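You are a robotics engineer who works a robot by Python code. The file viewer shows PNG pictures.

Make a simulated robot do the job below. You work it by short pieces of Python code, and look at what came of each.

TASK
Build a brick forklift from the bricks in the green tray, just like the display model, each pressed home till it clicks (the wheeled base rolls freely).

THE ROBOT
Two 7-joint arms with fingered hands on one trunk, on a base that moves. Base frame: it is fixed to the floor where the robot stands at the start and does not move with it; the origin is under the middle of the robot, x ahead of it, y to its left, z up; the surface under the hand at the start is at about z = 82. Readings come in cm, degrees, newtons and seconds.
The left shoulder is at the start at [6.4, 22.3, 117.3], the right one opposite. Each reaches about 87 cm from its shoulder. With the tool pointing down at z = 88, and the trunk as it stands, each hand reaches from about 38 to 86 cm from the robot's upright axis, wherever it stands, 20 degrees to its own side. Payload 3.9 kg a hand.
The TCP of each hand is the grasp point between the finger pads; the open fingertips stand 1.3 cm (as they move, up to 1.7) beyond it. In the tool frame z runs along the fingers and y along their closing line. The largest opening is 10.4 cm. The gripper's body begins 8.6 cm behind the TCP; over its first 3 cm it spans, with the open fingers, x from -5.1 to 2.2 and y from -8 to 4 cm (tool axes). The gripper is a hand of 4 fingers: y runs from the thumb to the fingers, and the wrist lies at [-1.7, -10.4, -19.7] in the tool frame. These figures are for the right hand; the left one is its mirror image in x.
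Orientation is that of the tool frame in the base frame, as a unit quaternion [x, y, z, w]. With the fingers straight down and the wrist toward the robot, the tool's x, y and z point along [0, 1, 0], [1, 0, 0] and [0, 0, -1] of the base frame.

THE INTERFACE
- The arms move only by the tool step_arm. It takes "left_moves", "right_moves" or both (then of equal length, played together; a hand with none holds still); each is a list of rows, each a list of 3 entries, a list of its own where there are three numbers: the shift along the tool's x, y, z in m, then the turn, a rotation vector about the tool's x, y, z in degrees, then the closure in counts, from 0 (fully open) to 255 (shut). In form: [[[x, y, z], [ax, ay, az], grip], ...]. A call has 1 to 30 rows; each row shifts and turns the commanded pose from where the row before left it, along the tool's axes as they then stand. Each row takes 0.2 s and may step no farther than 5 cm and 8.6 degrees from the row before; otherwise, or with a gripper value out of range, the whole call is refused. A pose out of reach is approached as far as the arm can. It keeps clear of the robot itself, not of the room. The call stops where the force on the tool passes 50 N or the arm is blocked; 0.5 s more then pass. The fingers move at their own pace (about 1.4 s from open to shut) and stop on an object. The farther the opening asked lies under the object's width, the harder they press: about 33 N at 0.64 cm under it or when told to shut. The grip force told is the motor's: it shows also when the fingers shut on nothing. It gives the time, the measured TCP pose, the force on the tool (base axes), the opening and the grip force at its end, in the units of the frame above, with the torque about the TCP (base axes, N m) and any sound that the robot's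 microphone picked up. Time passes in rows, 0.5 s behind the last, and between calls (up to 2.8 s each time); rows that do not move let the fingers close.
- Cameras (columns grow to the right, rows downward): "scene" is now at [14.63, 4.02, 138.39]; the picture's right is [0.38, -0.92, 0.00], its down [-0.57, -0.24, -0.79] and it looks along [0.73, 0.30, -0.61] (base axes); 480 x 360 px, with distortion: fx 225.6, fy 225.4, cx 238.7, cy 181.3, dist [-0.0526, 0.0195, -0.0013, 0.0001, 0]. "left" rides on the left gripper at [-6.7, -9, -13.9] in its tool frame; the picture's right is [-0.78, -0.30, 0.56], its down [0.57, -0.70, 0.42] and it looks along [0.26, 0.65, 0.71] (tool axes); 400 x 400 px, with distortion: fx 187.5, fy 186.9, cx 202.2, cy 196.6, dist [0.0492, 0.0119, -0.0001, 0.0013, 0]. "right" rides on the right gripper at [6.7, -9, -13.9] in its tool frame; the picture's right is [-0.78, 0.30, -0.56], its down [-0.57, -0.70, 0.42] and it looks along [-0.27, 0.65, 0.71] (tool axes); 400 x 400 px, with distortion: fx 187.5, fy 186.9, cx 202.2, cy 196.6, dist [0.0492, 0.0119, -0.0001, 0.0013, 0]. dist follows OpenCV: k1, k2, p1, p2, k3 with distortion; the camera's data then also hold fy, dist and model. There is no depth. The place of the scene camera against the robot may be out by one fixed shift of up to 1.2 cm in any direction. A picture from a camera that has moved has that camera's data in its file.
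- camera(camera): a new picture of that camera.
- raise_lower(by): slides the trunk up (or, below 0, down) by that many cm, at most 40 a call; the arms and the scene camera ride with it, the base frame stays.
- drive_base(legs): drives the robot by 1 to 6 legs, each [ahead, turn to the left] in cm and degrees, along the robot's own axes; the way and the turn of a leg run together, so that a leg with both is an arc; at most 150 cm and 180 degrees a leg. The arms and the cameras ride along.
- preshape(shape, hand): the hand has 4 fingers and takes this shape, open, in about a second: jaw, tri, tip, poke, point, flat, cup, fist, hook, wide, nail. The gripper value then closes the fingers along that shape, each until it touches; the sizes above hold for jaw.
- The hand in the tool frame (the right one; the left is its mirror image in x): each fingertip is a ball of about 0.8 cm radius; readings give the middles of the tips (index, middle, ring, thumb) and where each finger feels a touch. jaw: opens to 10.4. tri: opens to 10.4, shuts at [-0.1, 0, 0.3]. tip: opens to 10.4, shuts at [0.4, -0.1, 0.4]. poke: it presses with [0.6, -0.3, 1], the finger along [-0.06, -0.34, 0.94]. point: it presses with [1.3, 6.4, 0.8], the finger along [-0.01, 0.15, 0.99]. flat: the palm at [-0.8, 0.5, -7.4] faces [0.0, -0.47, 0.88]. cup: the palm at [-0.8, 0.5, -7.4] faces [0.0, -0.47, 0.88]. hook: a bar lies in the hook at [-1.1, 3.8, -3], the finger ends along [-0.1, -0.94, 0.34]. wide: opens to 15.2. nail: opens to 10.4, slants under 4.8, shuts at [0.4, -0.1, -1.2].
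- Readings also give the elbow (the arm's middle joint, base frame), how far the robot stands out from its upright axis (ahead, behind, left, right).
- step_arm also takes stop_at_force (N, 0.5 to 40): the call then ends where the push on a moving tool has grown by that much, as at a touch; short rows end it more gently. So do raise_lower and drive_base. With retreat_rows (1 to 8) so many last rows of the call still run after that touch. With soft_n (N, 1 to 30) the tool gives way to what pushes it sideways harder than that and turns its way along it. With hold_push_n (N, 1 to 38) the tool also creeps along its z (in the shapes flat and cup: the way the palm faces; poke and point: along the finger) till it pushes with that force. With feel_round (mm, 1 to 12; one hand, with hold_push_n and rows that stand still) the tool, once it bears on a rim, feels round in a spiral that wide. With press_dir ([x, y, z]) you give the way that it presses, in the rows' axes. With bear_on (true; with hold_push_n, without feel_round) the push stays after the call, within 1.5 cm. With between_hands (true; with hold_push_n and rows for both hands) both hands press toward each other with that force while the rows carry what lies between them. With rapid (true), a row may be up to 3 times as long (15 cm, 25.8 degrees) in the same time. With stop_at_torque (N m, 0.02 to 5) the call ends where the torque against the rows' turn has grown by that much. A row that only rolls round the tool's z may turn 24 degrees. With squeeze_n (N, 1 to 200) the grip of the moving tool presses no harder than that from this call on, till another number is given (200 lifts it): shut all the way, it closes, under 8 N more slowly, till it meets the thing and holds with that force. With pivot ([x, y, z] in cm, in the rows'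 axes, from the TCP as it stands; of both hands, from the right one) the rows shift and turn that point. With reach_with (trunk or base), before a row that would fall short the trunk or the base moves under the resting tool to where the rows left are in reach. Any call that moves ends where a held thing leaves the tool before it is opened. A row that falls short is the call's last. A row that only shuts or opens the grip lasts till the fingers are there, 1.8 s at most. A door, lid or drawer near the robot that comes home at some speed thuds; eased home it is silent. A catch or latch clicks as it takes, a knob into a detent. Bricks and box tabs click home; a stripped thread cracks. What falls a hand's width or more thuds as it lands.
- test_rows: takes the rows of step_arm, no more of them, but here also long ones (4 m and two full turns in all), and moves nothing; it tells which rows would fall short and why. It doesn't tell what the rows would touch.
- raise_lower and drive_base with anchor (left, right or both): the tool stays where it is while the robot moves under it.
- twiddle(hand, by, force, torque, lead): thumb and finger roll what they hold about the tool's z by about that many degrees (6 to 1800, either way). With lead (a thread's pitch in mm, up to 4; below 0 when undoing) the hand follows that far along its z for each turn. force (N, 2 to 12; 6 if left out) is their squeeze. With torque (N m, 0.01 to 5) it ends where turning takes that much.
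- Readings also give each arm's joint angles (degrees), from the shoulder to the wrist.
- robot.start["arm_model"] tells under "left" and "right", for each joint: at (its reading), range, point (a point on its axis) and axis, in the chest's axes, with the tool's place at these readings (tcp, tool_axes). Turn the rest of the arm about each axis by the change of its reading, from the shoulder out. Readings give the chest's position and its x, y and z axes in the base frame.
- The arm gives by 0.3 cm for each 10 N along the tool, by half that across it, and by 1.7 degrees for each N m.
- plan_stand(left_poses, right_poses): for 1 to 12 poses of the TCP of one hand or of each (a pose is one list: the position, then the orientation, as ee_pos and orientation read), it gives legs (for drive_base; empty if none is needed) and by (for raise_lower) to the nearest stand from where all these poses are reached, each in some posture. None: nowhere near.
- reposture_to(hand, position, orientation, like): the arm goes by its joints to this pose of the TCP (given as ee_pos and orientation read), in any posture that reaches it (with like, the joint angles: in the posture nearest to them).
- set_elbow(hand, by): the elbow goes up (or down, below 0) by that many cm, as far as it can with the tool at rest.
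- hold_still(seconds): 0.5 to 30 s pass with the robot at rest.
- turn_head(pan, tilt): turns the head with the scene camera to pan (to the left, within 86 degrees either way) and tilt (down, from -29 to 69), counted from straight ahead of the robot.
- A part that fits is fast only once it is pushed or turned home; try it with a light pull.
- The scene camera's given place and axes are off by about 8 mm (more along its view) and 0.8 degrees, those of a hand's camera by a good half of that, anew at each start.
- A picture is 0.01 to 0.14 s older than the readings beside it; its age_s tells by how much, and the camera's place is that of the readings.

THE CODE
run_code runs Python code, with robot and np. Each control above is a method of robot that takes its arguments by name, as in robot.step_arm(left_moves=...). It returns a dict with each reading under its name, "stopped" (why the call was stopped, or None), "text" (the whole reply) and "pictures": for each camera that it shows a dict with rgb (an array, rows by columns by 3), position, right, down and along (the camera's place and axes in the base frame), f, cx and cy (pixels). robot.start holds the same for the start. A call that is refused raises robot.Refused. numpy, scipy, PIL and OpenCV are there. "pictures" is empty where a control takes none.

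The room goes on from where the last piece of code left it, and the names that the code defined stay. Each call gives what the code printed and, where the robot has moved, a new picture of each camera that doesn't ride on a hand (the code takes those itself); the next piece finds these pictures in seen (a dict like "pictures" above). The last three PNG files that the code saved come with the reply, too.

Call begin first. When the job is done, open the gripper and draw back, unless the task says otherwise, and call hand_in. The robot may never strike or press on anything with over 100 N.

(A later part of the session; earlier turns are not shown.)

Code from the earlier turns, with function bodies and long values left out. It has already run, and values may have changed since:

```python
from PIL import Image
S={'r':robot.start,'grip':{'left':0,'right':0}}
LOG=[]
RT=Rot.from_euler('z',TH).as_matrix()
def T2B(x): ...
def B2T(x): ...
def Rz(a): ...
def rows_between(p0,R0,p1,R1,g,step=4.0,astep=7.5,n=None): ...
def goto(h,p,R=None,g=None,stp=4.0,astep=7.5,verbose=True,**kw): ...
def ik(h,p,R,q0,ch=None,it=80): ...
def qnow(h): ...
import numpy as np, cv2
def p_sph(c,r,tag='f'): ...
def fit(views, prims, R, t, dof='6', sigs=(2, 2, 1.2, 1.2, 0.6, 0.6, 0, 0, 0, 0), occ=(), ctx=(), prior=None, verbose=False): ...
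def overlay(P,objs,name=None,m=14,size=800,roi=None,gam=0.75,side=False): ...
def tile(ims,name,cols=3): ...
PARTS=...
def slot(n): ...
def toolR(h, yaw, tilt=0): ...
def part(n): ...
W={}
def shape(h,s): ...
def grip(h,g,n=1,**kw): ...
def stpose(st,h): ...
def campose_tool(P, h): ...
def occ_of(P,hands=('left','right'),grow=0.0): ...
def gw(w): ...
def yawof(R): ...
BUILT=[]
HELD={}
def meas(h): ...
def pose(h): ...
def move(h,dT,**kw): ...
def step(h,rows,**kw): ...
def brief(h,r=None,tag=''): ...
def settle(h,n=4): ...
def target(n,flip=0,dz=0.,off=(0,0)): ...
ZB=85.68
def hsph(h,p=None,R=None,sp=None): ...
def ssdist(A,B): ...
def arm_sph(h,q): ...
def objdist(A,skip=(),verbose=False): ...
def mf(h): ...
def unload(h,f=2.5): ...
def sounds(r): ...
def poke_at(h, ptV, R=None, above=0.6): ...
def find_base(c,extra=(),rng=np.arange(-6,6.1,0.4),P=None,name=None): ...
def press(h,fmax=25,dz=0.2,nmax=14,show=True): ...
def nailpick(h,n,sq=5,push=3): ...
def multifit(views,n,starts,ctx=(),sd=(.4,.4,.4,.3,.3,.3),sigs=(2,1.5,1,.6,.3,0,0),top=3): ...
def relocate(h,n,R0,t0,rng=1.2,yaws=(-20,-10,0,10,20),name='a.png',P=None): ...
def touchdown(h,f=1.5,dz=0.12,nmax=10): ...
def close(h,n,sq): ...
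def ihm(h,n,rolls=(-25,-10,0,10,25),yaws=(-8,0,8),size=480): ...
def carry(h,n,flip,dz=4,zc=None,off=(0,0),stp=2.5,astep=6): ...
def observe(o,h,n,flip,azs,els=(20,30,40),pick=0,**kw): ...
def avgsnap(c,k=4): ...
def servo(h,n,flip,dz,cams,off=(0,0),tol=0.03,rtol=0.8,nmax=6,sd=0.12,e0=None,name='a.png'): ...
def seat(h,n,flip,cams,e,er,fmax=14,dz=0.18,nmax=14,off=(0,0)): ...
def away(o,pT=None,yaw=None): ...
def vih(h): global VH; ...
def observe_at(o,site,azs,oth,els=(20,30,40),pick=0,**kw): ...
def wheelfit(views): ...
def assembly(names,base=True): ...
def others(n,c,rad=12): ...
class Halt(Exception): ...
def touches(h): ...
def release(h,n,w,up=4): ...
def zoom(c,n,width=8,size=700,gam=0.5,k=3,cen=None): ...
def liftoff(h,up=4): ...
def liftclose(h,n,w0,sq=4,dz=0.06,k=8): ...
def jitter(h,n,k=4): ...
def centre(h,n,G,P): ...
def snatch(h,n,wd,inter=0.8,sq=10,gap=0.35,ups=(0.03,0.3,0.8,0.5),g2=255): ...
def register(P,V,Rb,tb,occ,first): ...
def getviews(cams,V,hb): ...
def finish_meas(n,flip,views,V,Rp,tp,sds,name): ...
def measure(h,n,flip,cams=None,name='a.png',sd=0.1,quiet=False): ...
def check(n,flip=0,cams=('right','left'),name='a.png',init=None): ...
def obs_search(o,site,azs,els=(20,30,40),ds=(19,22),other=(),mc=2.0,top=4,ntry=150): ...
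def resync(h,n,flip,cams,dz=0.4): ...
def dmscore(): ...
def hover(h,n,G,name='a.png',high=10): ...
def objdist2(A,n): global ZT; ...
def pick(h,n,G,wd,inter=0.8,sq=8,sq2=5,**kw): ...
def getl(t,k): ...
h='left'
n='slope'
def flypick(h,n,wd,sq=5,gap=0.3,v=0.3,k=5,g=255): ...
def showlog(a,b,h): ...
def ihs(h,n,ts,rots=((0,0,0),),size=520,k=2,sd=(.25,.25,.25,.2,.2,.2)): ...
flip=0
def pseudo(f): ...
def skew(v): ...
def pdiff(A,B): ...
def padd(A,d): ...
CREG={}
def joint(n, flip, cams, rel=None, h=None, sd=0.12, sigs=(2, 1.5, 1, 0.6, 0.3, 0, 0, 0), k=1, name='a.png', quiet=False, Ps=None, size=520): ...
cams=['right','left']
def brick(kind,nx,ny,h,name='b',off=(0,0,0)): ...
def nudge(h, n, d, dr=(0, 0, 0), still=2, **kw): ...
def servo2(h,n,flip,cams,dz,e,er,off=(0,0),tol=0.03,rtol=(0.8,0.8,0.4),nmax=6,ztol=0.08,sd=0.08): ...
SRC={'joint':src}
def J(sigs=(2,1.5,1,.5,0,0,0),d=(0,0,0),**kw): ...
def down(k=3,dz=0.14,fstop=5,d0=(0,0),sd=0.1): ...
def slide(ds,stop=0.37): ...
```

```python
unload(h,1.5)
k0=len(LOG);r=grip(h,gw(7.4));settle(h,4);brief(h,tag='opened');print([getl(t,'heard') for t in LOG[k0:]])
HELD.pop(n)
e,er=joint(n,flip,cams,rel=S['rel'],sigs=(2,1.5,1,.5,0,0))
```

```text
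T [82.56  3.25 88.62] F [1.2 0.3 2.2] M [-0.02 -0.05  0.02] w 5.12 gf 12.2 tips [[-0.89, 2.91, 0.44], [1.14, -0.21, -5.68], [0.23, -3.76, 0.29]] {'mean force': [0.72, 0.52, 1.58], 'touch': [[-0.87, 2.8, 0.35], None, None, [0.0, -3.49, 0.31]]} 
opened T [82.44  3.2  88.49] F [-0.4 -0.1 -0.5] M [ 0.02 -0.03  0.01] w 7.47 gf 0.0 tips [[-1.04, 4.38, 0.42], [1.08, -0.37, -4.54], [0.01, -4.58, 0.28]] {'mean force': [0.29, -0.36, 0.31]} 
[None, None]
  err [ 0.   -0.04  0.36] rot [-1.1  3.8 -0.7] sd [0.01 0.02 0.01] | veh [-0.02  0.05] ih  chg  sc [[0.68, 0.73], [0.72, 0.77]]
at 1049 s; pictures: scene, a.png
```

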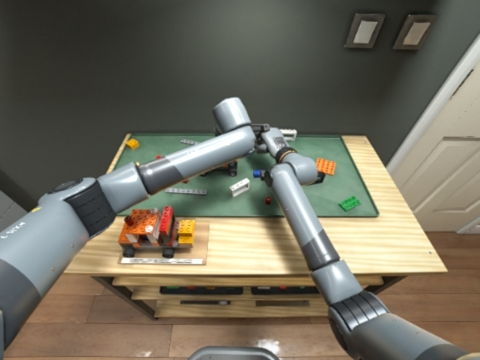

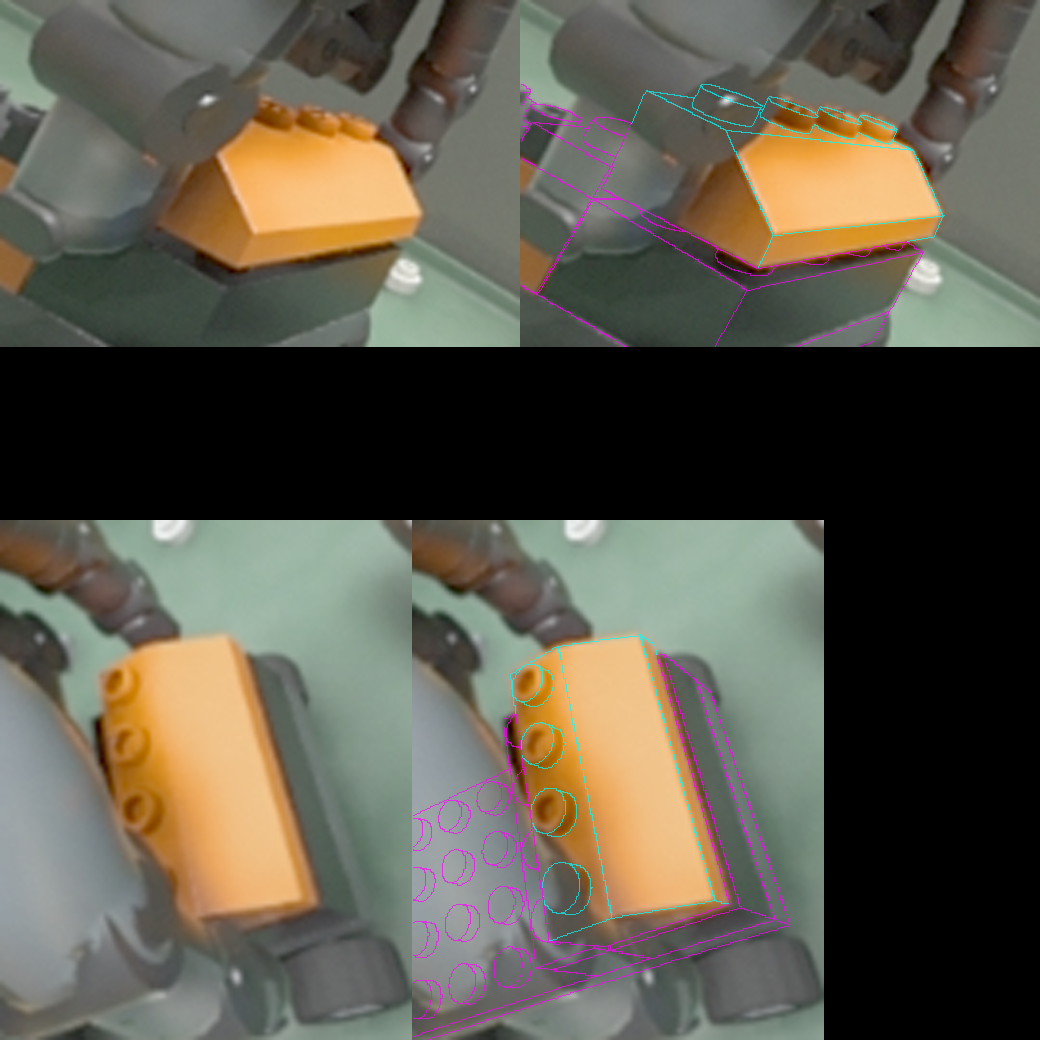

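```python
liftoff(h,5)
grip(h,gw(2));shape(h,'poke');settle(h,3);brief(h)
tip=np.array(S['r'][h+'_fingertips'][0]);print(S['r'][h+'_fingertips'])
Rb,tb=W['base']
for yw in (-90,-60,-30,0):
    R=toolR(h,yw);p=tb+Rb@[-4.83,0,3.84+0.8]-R@tip;q,e_,m=ik(h,p,R,qnow(h))
    print(yw,q.round(),round(e_,2),round(m),'other %.1f'%ssdist(np.r_[hsph(h,p,R),arm_sph(h,q)],np.r_[hsph('right'),arm_sph('right',qnow('right'))]),objdist(arm_sph(h,q)))
e,er=joint(n,flip,cams,rel=S['rel'],sigs=(3,2,1.5,1,.5,0,0))
```

```text
T [82.44  3.2  88.49] F [-0.4 -0.1 -0.5] M [ 0.02 -0.03  0.01] w 7.47 gf 0.0 tips [[-1.04, 4.38, 0.42], [1.08, -0.37, -4.54], [0.01, -4.58, 0.28]] {'mean force': [0.29, -0.36, 0.31]} 
 T [82.57  3.2  93.51] F [ 0.1 -0.1 -0.5] M [0.04 0.01 0.02] w 0.01 gf 0.0 tips [[-0.62, -0.94, -0.08], [1.1, -0.34, -4.65], [-1.66, -0.13, -3.5]] {'mean force': [0.06, 0.04, -0.18]} 
[[-0.62, -0.94, -0.08], [1.1, -0.34, -4.65], [2.99, -0.71, -5.39], [-1.66, -0.13, -3.5]]
-90 [ 74.  15. -41.  36.  88. -77. -65.] 0.0 34 other 1.8 (np.float64(10.49759095884042), 'model')
-60 [ 63.  29. -51.  68.  76. -60. -19.] 0.0 52 other 2.6 (np.float64(7.5023062309314525), 'model')
-30 [ 60.  32. -56.  80.  50. -59.  27.] 0.0 55 other 4.2 (np.float64(6.222128951151474), 'model')
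0 [ 60.  28. -59.  81.  33. -72.  62.] 0.0 43 other 4.8 (np.float64(5.493704862748659), 'model')
  err [-0.03  0.04  0.35] rot [-0.5  2.7 -0.5] sd [0.01 0.01 0.01] | veh [-0.01  0.01] ih  chg  sc [[0.74, 0.8], [0.63, 0.75]]
at 1059 s; pictures: scene, a.png
```

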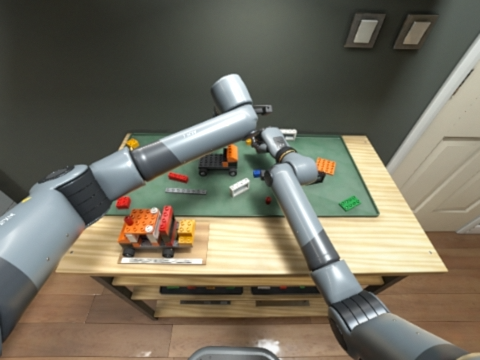

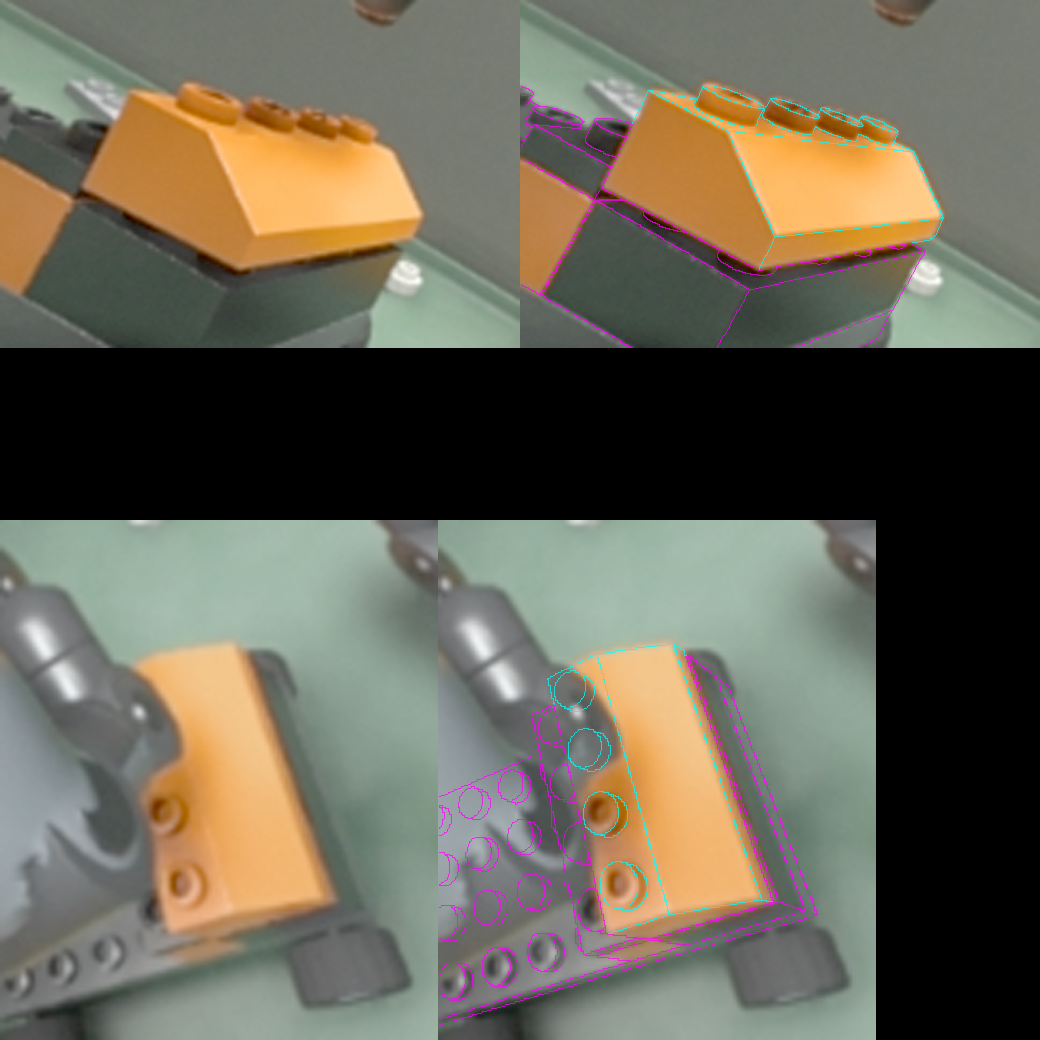

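```python
move(h,[0,0,2],verbose=False)
shape(h,'fist');settle(h,2);print(S['r'][h+'_fingertips'])
shape(h,'poke');print(S['r'][h+'_fingertips']);settle(h,5);print(S['r'][h+'_fingertips'])
grip(h,255);settle(h,3);print(S['r'][h+'_fingertips'],S['r'][h+'_grasp_force'])
Image.fromarray(zoom('right',n,width=14,size=700,cen=pose(h)[0]+[0,0,2],k=1)).save('a.png')
```

```text
[[-0.78, -0.52, -5.49], [1.02, -0.69, -5.63], [3.01, -0.89, -6.09], [-2.16, 1.61, -1.91]]
[[-0.47, -0.54, 0.12], [1.1, -0.28, -4.03], [3.01, -0.67, -4.81], [-1.74, 0.31, -3.29]]
[[-0.59, -1.14, -0.04], [1.04, -0.29, -4.52], [3.07, -0.66, -5.38], [-1.67, -0.11, -3.34]]
[[-0.59, -1.14, -0.04], [1.04, -0.29, -4.52], [3.07, -0.66, -5.38], [-1.67, -0.11, -3.34]] 0.1
at 1067 s; pictures: scene, a.png
```

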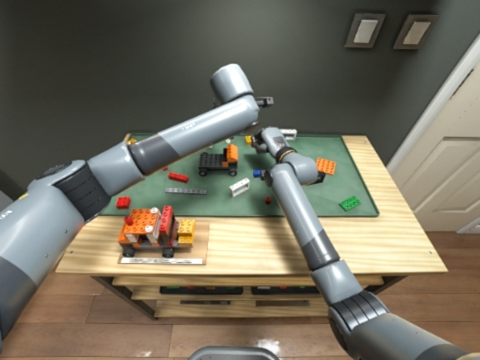

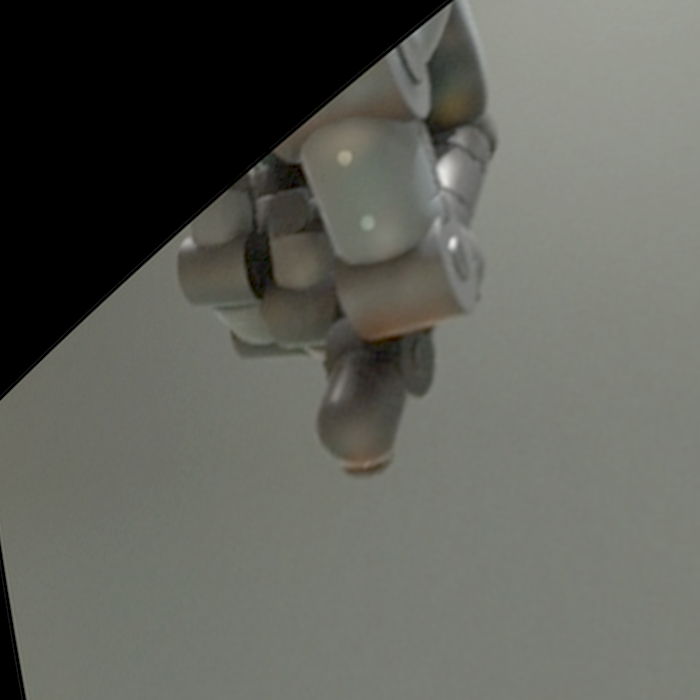

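```python
move('right',[0,-1.0,0],verbose=False)
def tipV(h,i=0):
    p,R=meas(h);Rb,tb=W['base'];return Rb.T@(p+R@np.array(S['r'][h+'_fingertips'][i])-tb)
poke_at(h,[-4.75,0,3.84+0.36],toolR(h,-75),above=0.5);print(tipV(h));brief(h)
CREG.clear();e,er=joint(n,flip,cams,rel=S['rel'],sigs=(3,2,1.5,1,.5,0,0),name=None);print(tipV(h))
def showtips(h,cams,idx=(0,),name='a.png',size=520):
    ims=[]
    for P,x in zip(S['Ps'],S['X']):
        p,R=campose_tool(P,h) if P['cam']==h else stpose(P['state'],h);pp=(x[0]@S['rel'][0],x[1]+x[0]@S['rel'][1])
        ims.append(overlay(P,[(part(n),*pp),([p_sph(np.array(P['state'][h+'_fingertips'][i]),0.8) for i in idx],R,p)],m=22,size=size,gam=0.55,side=True))
    tile(ims,name,1)
showtips(h,cams)
```

```text
[-4.74  0.02  5.61]
 T [82.87  1.19 91.11] F [-0.6  0.1  0. ] M [ 0.02  0.   -0.03] w 0.01 gf 0.1 tips [[-0.55, -1.13, -0.18], [1.04, -0.29, -4.52], [-1.76, -0.15, -3.48]] {'mean force': [-0.01, 0.07, 0.13]} 
  err [-0.02  0.05  0.34] rot [-0.2  2.7 -0.6] sd [0.01 0.01 0.01] | veh [ 0.07 -0.07] ih  chg  sc [[0.74, 0.74], [0.63, 0.47]]
[-4.81  0.1   5.61]
at 1074 s; pictures: scene, a.png
```

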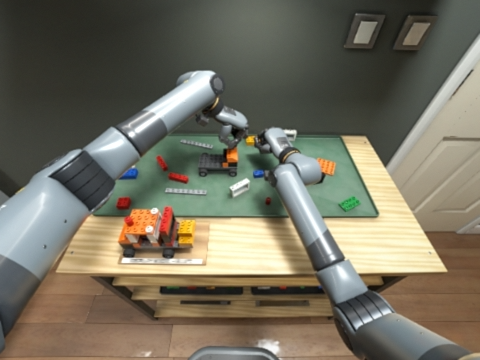

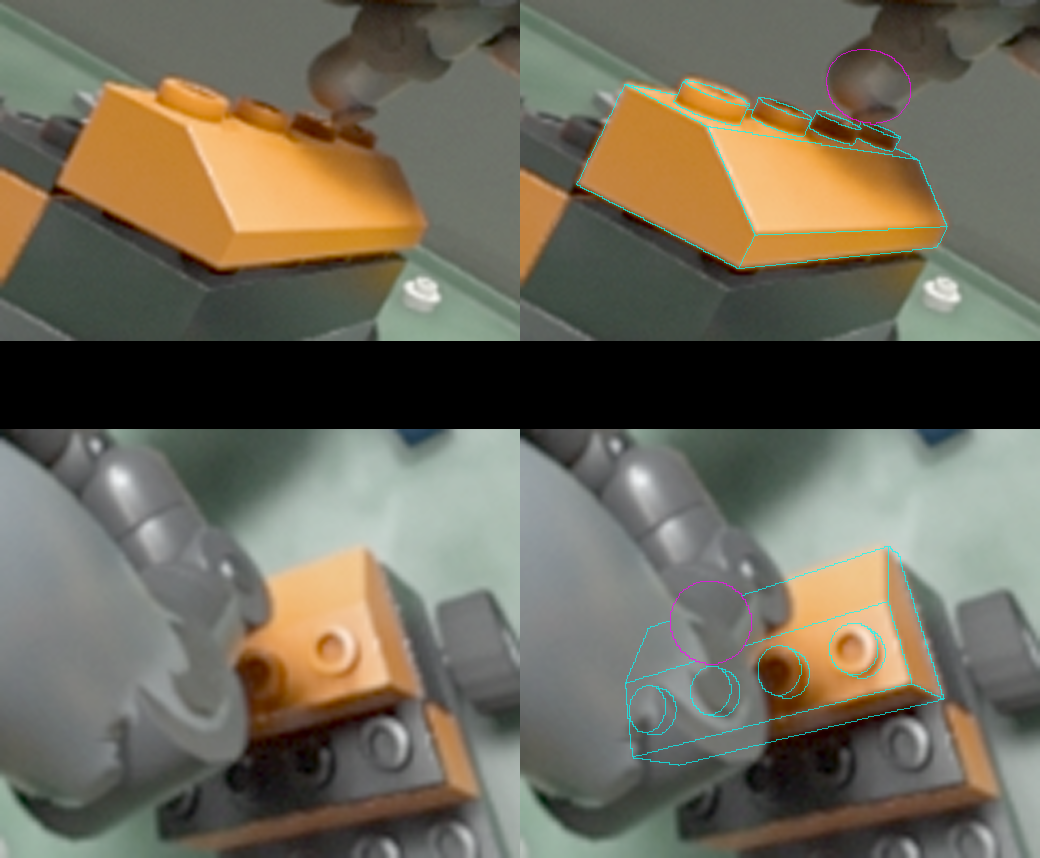

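```python
def vmove(h,d,still=3,**kw):
    p,R=pose(h);g=S['grip'][h];return step(h,rows_between(p,R,p+W['base'][0]@np.array(d,float),R,g,1.0,3)+[[[0,0,0],[0,0,0],g]]*still,**kw)
def press2(h,fmax=26,dz=0.22,nmax=14,look=2,cams_=('right',),tipi=0):
    fm=0
    for i in range(nmax):
        r=vmove(h,[0,0,-dz],still=2);F=W['base'][0].T@T2B(mf(h));s=sounds(r)
        print('  F',F.round(1),'tipV',tipV(h,tipi),'touch',touches(h),s,r['stopped'] or '')
        if s or F[2]>fmax or r['stopped']: return s
        if fm>3.5 and F[2]<fm*0.4: print('  force dropped');return s
        fm=max(fm,F[2])
        if look and F[2]>2 and i%look==0:
            e,er=joint(n,flip,list(cams_),rel=S['rel'],sigs=(2,1.2,.6,0,0))
            if np.abs(e[:2]).max()>0.25 or np.abs(er).max()>7: print('  part moved');return s
vmove(h,[0.1,-0.08,-0.3])
s=press2(h)
e,er=joint(n,flip,cams,rel=(Rz(flip),slot(n)+[0,0,0.05 if s else 0.3]),sigs=(3,2,1.5,1,.5,0,0))
```

```text
F [0.3 0.1 0. ] tipV [-4.68  0.06  5.25] touch [] [] 
  F [-0.1 -0.  -0.1] tipV [-4.75 -0.1   4.82] touch [] [] 
  F [-0.1 -0.4  2.2] tipV [-4.86 -0.09  4.66] touch [[-0.51, -1.11, 0.5]] [] 
  err [-0.12  0.16  0.39] rot [-0.1  2.9 -0.9] sd [0.02 0.02 0.01] | veh [ 0.06 -0.06] ih  chg  sc [[0.74, 0.75]]
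  F [ 0.2  0.  -0. ] tipV [-4.84 -0.12  4.31] touch [] [] 
  F [-0.1  0.4 -0. ] tipV [-4.76  0.01  4.06] touch [] [] 
  F [ 0.1 -0.1 -0.1] tipV [-4.84 -0.05  3.88] touch [] [] 
  F [0.2 0.1 0.2] tipV [-4.83  0.04  3.59] touch [] [] 
  F [ 0.3 -0.  -0.1] tipV [-4.54  0.09  3.78] touch [] [] 
  F [-0.   0.3  0. ] tipV [-4.9  -0.17  3.25] touch [] [] 
  F [ 0.4  0.2 -0.2] tipV [-4.76  0.1   3.05] touch [] [] 
  F [-0.   0.1  0.1] tipV [-4.78 -0.06  2.72] touch [] [] 
  F [-0.4  0.1 -0.1] tipV [-4.79  0.11  2.64] touch [] [] 
  F [-0.1  0.  -0.1] tipV [-4.78  0.03  2.34] touch [] [] 
  F [-0.2 -0.1 -0. ] tipV [-4.85  0.13  2.11] touch [] [] 
  err [-0.08 -0.07  0.37] rot [-2.3 -5.   0.4] sd [0.06 0.05 0.05] | veh [ 0.28 -0.39] ih  chg  sc [[0.51, 0.35], [0.43, 0.54]]
at 1091 s; pictures: scene, a.png
```

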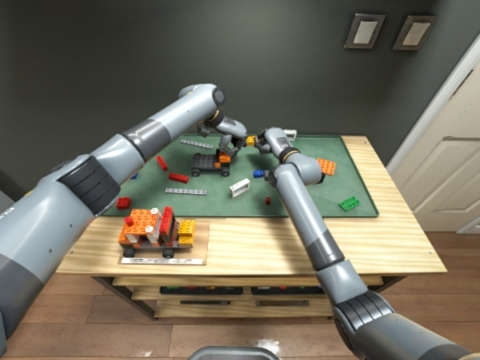

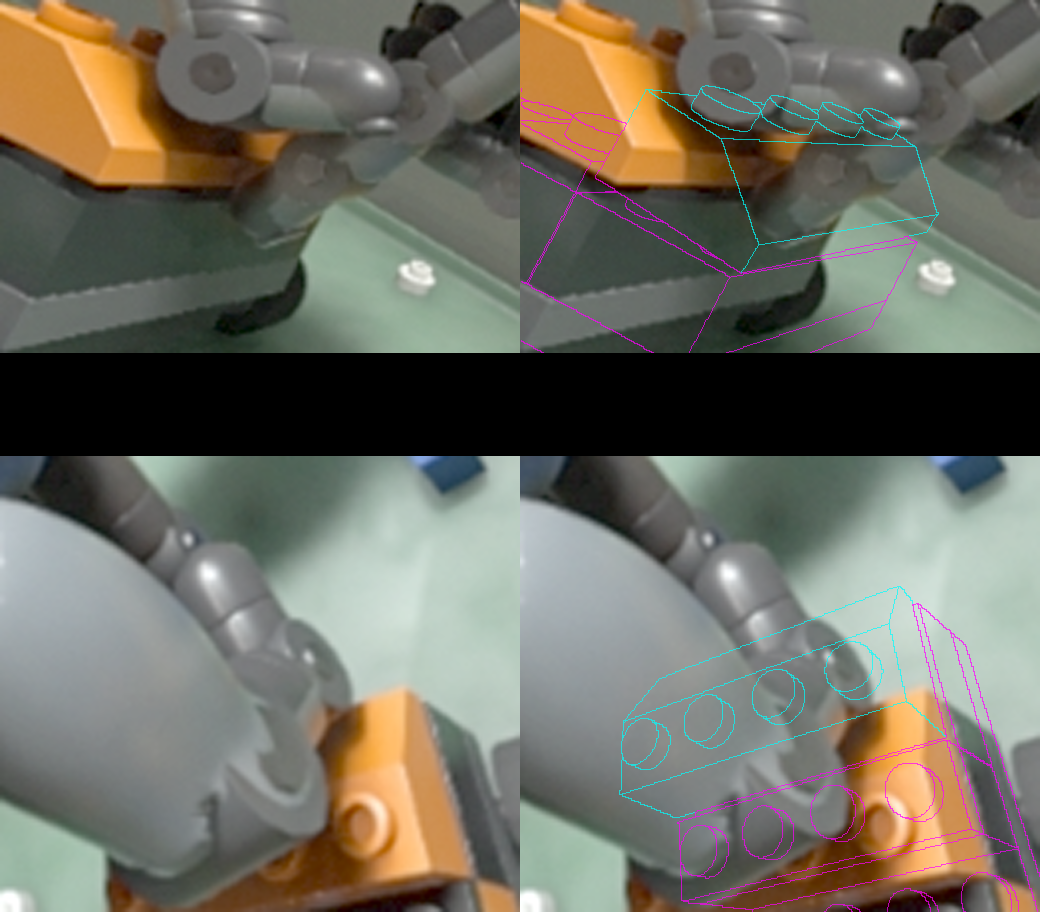

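```python
move(h,[0,-0.5,0.5],verbose=False,stop_at_force=3);move(h,[0,0,4.5],stp=1.5,verbose=False,stop_at_force=3);settle(h,2)
find_base('right',extra=['slope'],rng=np.arange(-1,5,0.3));CREG.clear()
e,er=joint(n,flip,cams,rel=(Rz(flip),slot(n)+[0,0,0.35]),sigs=(3,2,1.5,1,.5,0,0))
```

```text
base [82.61  9.87 85.68] yaw 90.1 coarse 2.3 rolled [ 2.53 -0.38] [0.61] col 322
  err [-0.38  0.36  0.2 ] rot [0.2 1.8 0.3] sd [0.02 0.02 0.02] | veh [0.05 0.16] ih  chg  sc [[0.61, 0.72], [0.5, 0.55]]
at 1095 s; pictures: scene, a.png
```

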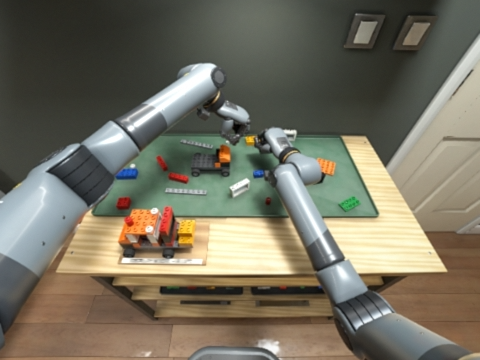

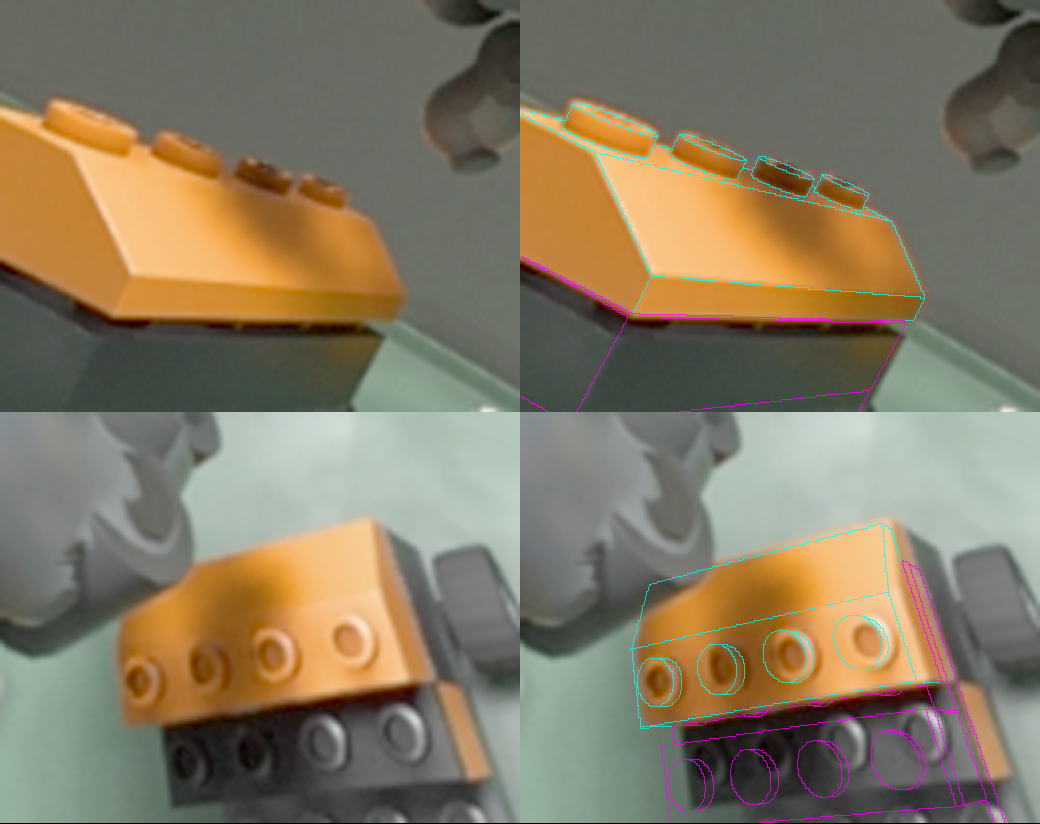

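```python
move('right',[0.3,2.6,0],verbose=False,stop_at_force=3)
shape(h,'tri');grip(h,gw(0.35),squeeze_n=3);settle(h,3);brief(h)
def locate(cams_,extra=(),rng=np.arange(-0.9,1,0.3)):
    find_base(cams_[0],extra=extra,rng=rng);CREG.clear()
locate(['right'],['slope'])
e,er=joint(n,flip,['right'],rel=(Rz(flip),slot(n)+[0,0,0.35]),sigs=(3,2,1.5,1,.5,0,0),name=None)
def straddle_at(h,ptV,yaw,above=0.5):
    Rb,tb=W['base'];R=toolR(h,yawof(Rb)-90+yaw);ft=np.array(S['r'][h+'_fingertips']);c=((ft[0]+ft[1])/2+ft[3])/2
    p=tb+Rb@np.array(ptV,float)+[0,0,1.05+above]-R@c;p0=pose(h)[0];o='left' if h=='right' else 'right'
    q,e_,m=ik(h,p,R,qnow(h));d=ssdist(np.r_[hsph(h,p,R),arm_sph(h,q)],np.r_[hsph(o),arm_sph(o,qnow(o))]);print('straddle',B2T(p),q.round(),round(e_,2),round(m),'other %.1f'%d)
    if e_>0.3 or d<1: raise Halt('reach')
    goto(h,[p[0],p[1],max(p[2]+1.5,p0[2])],R,verbose=False,stop_at_force=5);goto(h,p,R,verbose=False,stop_at_force=4);settle(h,2)
straddle_at(h,[-4.0+0.08,0,3.84+0.33],-90)
e,er=joint(n,flip,cams,rel=S['rel'],sigs=(3,2,1.5,1,.5,0,0),name=None);print([tipV(h,i) for i in (0,1,3)]);showtips(h,cams,(0,1,3))
```

```text
T [83.05  0.9  92.86] F [0.4 0.  0.6] M [0.02 0.02 0.  ] w 0.27 gf 0.0 tips [[-0.87, 0.92, 0.41], [1.12, 0.99, 0.43], [-0.01, -1.09, 0.37]] {'mean force': [0.06, 0.11, -0.28]} 
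base [82.27  9.97 85.68] yaw 93.1 coarse -0.0 rolled [0.05 0.18] [0.62] col 157
  err [-0.22  0.12  0.19] rot [-0.8  1.2 -3.2] sd [0.05 0.05 0.03] | veh [-0.14  0.34] ih  chg  sc [[0.63, 0.73]]
straddle [82.19  5.82 91.8 ] [ 67.  26. -42.  54.  89. -77. -56.] 0.0 38 other 5.5
  err [-0.44  0.42  0.38] rot [ 0.4  2.1 -2.8] sd [0.02 0.02 0.01] | veh [ 0.   -0.09] ih  chg  sc [[0.65, 0.74], [0.49, 0.61]]
[array([-5.3 ,  1.19,  5.81]), array([-5.38, -0.8 ,  5.79]), array([-3.29,  0.32,  5.85])]
at 1107 s; pictures: scene, a.png
```

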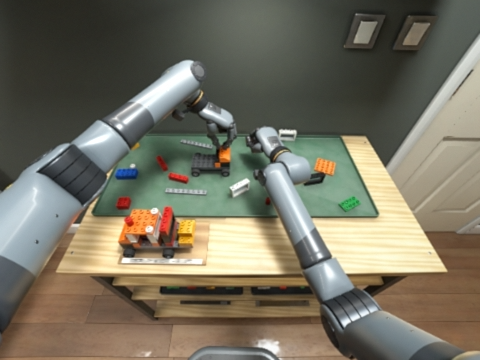

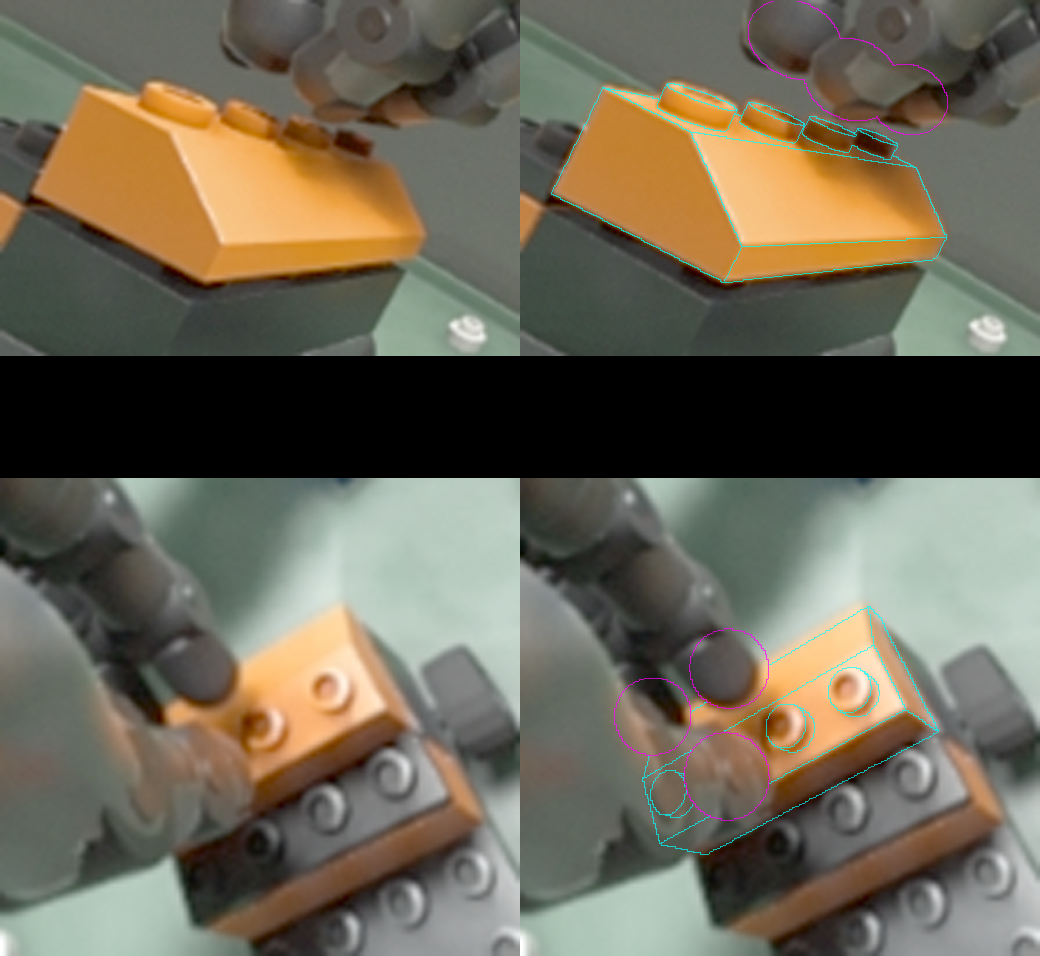

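```python
src=SRC['joint'].replace("size=520):","size=520,rsd=(.4,.4,.4,.1,.1,.1)):").replace("PP(X[0])),(.4,.4,.4,.1,.1,.1))","PP(X[0])),rsd)");SRC['joint']=src;exec(src)
def vehfit(cams_,extra={},sigs=(3,2,1.5,1,.5,0,0),name='a.png',k=1,size=480):
    V=assembly(BUILT)
    for m,dz in extra.items(): V=V+brick(*PARTS[m][:4],m,slot(m)+[0,0,dz])
    out=[];ims=[]
    for c in cams_:
        P=avgsnap(c,k);occ=occ_of(P,grow=0.05)+others('base',W['base'][1])
        for m in HELD:
            hh_=HELD[m][0];p,R=campose_tool(P,c) if hh_==c else stpose(P['state'],hh_);occ=occ+[(part(m),R@HELD[m][1],p+R@HELD[m][2])]
        R1,t1,inf=fit([P],V,*W['base'],'xyyaw',sigs=sigs,occ=occ);print('  veh',c,B2T(t1),'yaw %.1f'%yawof(R1),inf['sc']);out.append((R1,t1,inf['sc'][0]))
        if name: ims.append(overlay(P,[(V,R1,t1)],m=8,size=size,gam=0.55,side=True))
    if name: tile(ims,name,1)
    W['base']=out[0][:2];CREG.clear();return out
W['base']=(RT@Rz(90.5),T2B([82.3,9.5,ZB]))
vehfit(['left','right'],{'slope':0.35});print([tipV(h,i) for i in (0,1,3)])
```

```text
veh left [82.09  9.39 85.68] yaw 89.4 [0.49]
  veh right [81.76  9.36 85.68] yaw 92.2 [0.67]
[array([-4.96,  0.79,  5.81]), array([-4.86, -1.2 ,  5.79]), array([-2.89,  0.1 ,  5.85])]
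at 1107 s; pictures: a.png
```

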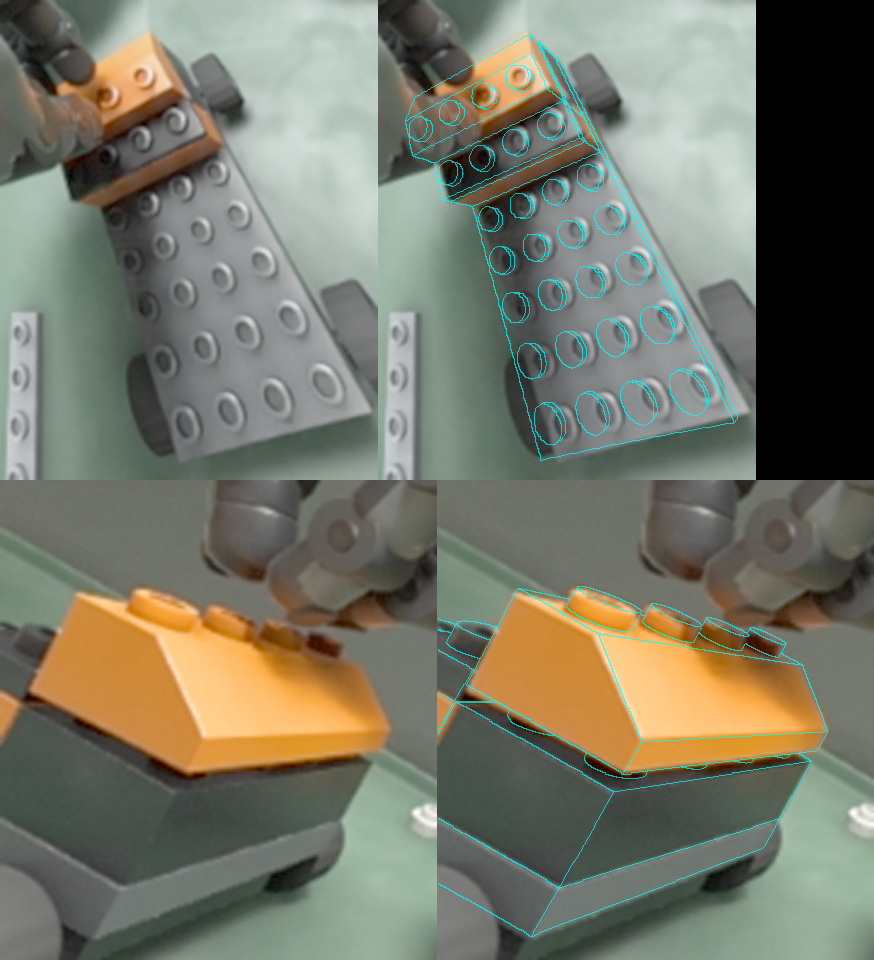

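```python
W['base']=(RT@Rz(92.2),T2B([81.8,9.36,ZB]))
vehfit(['left','right'],{'slope':0.35},sigs=(2,1.5,1,1,.5,0,0));T3=np.array([tipV(h,i) for i in (0,1,3)]);print(T3)
c=((T3[0]+T3[1])/2+T3[2])/2;print(c)
vmove(h,[-3.95-c[0],-c[1],-0.2]);vehfit(['left'],{'slope':0.35},sigs=(1.5,1,.5,0,0),name=None);print([tipV(h,i) for i in (0,1,3)])
```

```text
veh left [81.81  9.41 85.68] yaw 92.0 [0.61]
  veh right [81.74  9.36 85.68] yaw 92.3 [0.67]
[[-4.95  0.73  5.81]
 [-4.94 -1.27  5.79]
 [-2.91 -0.05  5.85]]
[-3.93 -0.16  5.82]
  veh left [81.88  9.5  85.68] yaw 92.0 [0.62]
[array([-4.91,  0.72,  5.53]), array([-4.9 , -1.28,  5.51]), array([-2.87, -0.06,  5.57])]
at 1108 s; pictures: scene, a.png
```

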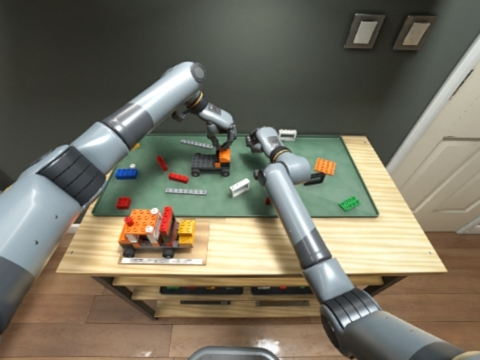

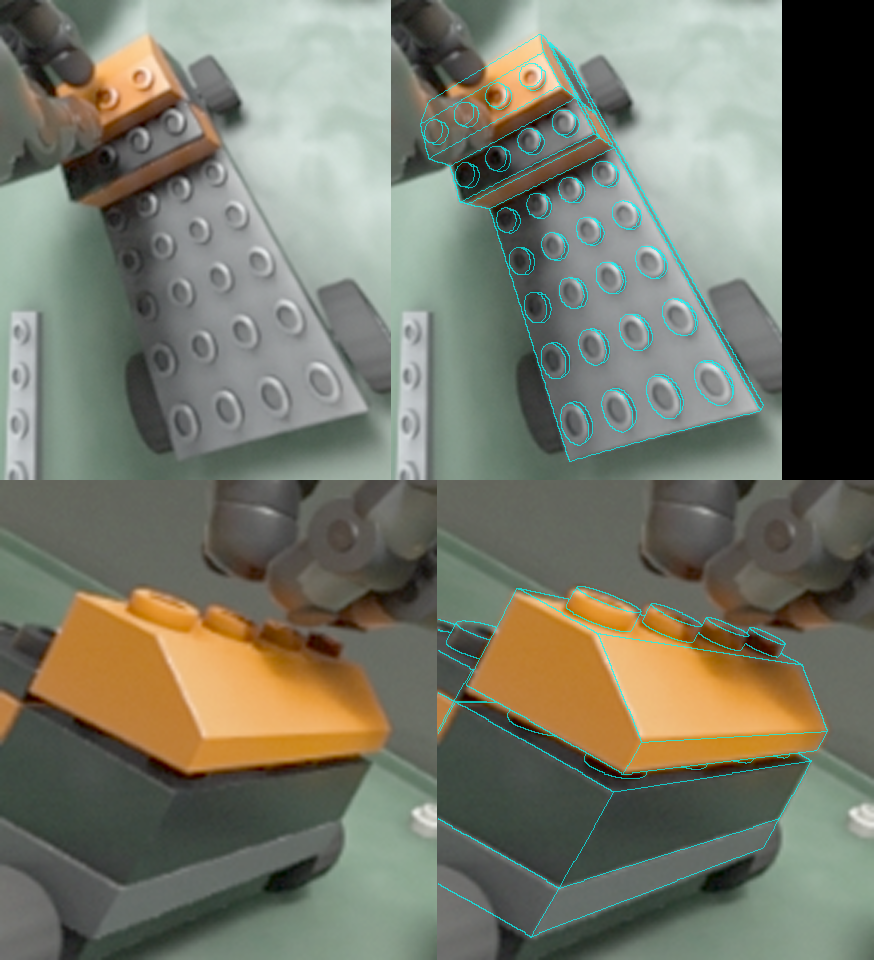

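```python
def press3(h,zmin,fmax=28,dz=0.22,nmax=16,tipi=0):
    # zmin: lowest allowed height of the fingertip's middle in the vehicle frame
    fm=0;out=[]
    for i in range(nmax):
        r=vmove(h,[0,0,-dz],still=2);F=W['base'][0].T@T2B(mf(h));s=sounds(r);out+=s;tv=tipV(h,tipi)
        print('  F',F.round(1),'tipV',tv,'w',r[h+'_gripper_width'],'touch',touches(h),s,r['stopped'] or '')
        if s or F[2]>fmax or r['stopped']: break
        if fm>1.8 and F[2]<fm*0.4: print('  force dropped');break
        if tv[2]<zmin: print('  too deep');break
        fm=max(fm,F[2])
    return out
vmove(h,[0,0.15,0])
s=press3(h,4.0,fmax=12)
Image.fromarray(zoom('right',n,width=10,size=700,k=2,cen=target(n)[1]+[0,0,1.2])).save('a.png')
```

```text
F [-0.2 -0.  -0.2] tipV [-4.9   0.83  5.29] w 0.27 touch [] [] 
  F [-0.4 -0.4  0.2] tipV [-5.    0.85  5.11] w 0.27 touch [] [] 
  F [ 0.3 -0.3 -0.1] tipV [-4.98  0.92  5.01] w 0.27 touch [] [] 
  F [ 0.3 -0.1  1.9] tipV [-4.85  0.88  4.8 ] w 0.3 touch [[0.82, 0.68, 1.22], [-0.3, -0.56, 0.89]] [] 
  F [ 0.4 -1.   5.4] tipV [-4.85  0.89  4.8 ] w 0.3 touch [[0.91, 0.5, 1.21], [-0.34, -0.56, 0.75]] [] 
  F [-0.3 -2.2  9.5] tipV [-5.07  0.95  4.86] w 0.35 touch [[0.79, 0.67, 1.27], [-0.41, -0.57, 0.73]] [] 
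  F [-0.2 -0.3 13.2] tipV [-5.12  0.95  4.89] w 0.0 touch [[0.81, 0.65, 1.19], [-0.29, -0.66, 0.95]] []
at 1115 s; pictures: scene, a.png
```

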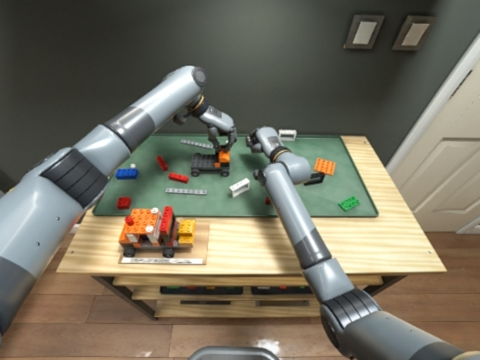

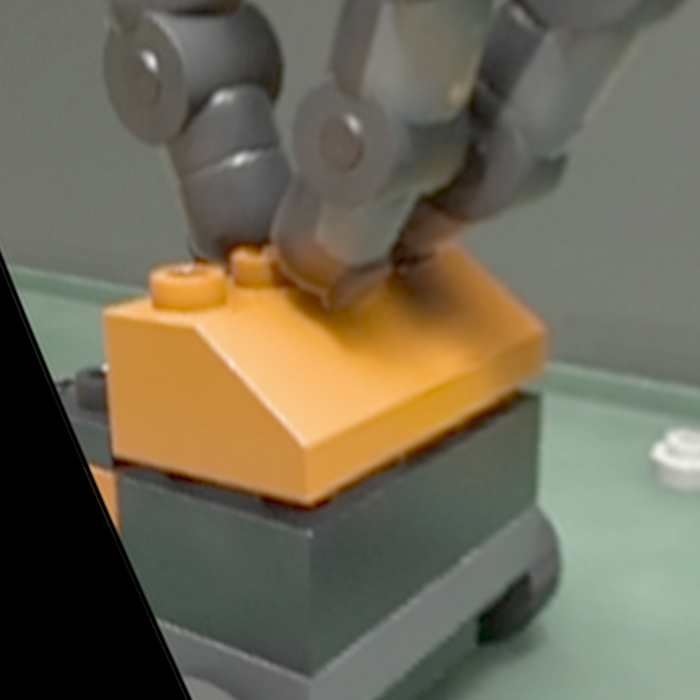

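```python
s=press3(h,3.9,fmax=27)
Image.fromarray(zoom('right',n,width=10,size=700,k=2,cen=target(n)[1]+[0,0,1.2])).save('a.png')
```

```text
F [ 0.1  0.1 15.3] tipV [-5.18  0.9   4.71] w 0.4 touch [[0.79, 0.6, 1.25], [-0.25, -0.67, 0.76]] [] 
  F [ 0.  -0.8 18.1] tipV [-5.19  0.91  4.69] w 0.36 touch [[0.66, 0.6, 1.16], [-0.29, -0.58, 0.78]] [] 
  F [-0.1 -2.1 20.3] tipV [-5.23  1.02  4.64] w 0.32 touch [[0.69, 0.6, 1.14], [-0.24, -0.71, 0.82]] [] 
  F [ 0.1 -0.1 22.7] tipV [-5.26  1.03  4.63] w 0.38 touch [[0.73, 0.57, 1.2], [-0.26, -0.53, 0.8]] [] 
  F [ 0.3  0.2 24.8] tipV [-5.22  0.99  4.65] w 0.27 touch [[0.69, 0.59, 1.22], [-0.33, -0.63, 0.83]] [] 
  EXTRA {'heard': 'click'}
  F [-0.1  0.3 26.8] tipV [-5.36  0.77  4.43] w 0.56 touch [[-0.73, 0.38, 0.81], [0.82, 0.7, 1.16], [-0.27, -0.52, 0.69]] ['heard: click']
at 1121 s; pictures: scene, a.png
```

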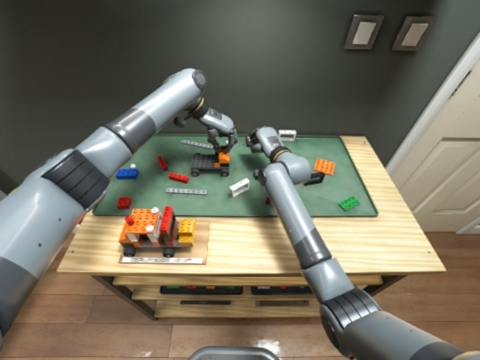

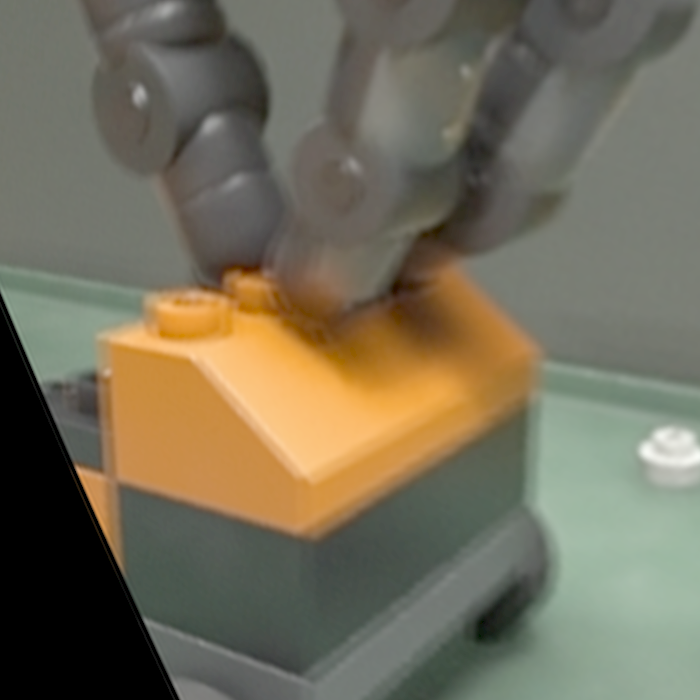

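```python
k0=len(LOG);liftoff(h,5);print([getl(t,'heard') for t in LOG[k0:]]);BUILT.append('slope');W['slope']=(np.eye(3),np.zeros(3))
vehfit(['left','right']);
```

```text
T [81.99  5.51 90.56] F [ 0.4 -0.1  1.9] M [0.   0.   0.01] w 0.42 gf 2.2 tips [[-0.71, 0.84, 0.39], [1.11, 0.85, 0.25], [-0.06, -1.02, 0.38]] {'mean force': [0.16, 0.04, 1.06], 'touch': [[-0.7, 0.2, 0.76], None, None, [-0.39, -0.58, 0.77]]} 
  EXTRA {'stopped in row 3 (left hand)': 'the held thing left the tool; the commanded pose is now the measured one'}
[None, None, None, None, None, None, None, None]
  veh left [81.9   9.72 85.68] yaw 91.8 [0.65]
  veh right [81.98  9.88 85.68] yaw 91.7 [0.77]
at 1130 s; pictures: scene, a.png
```

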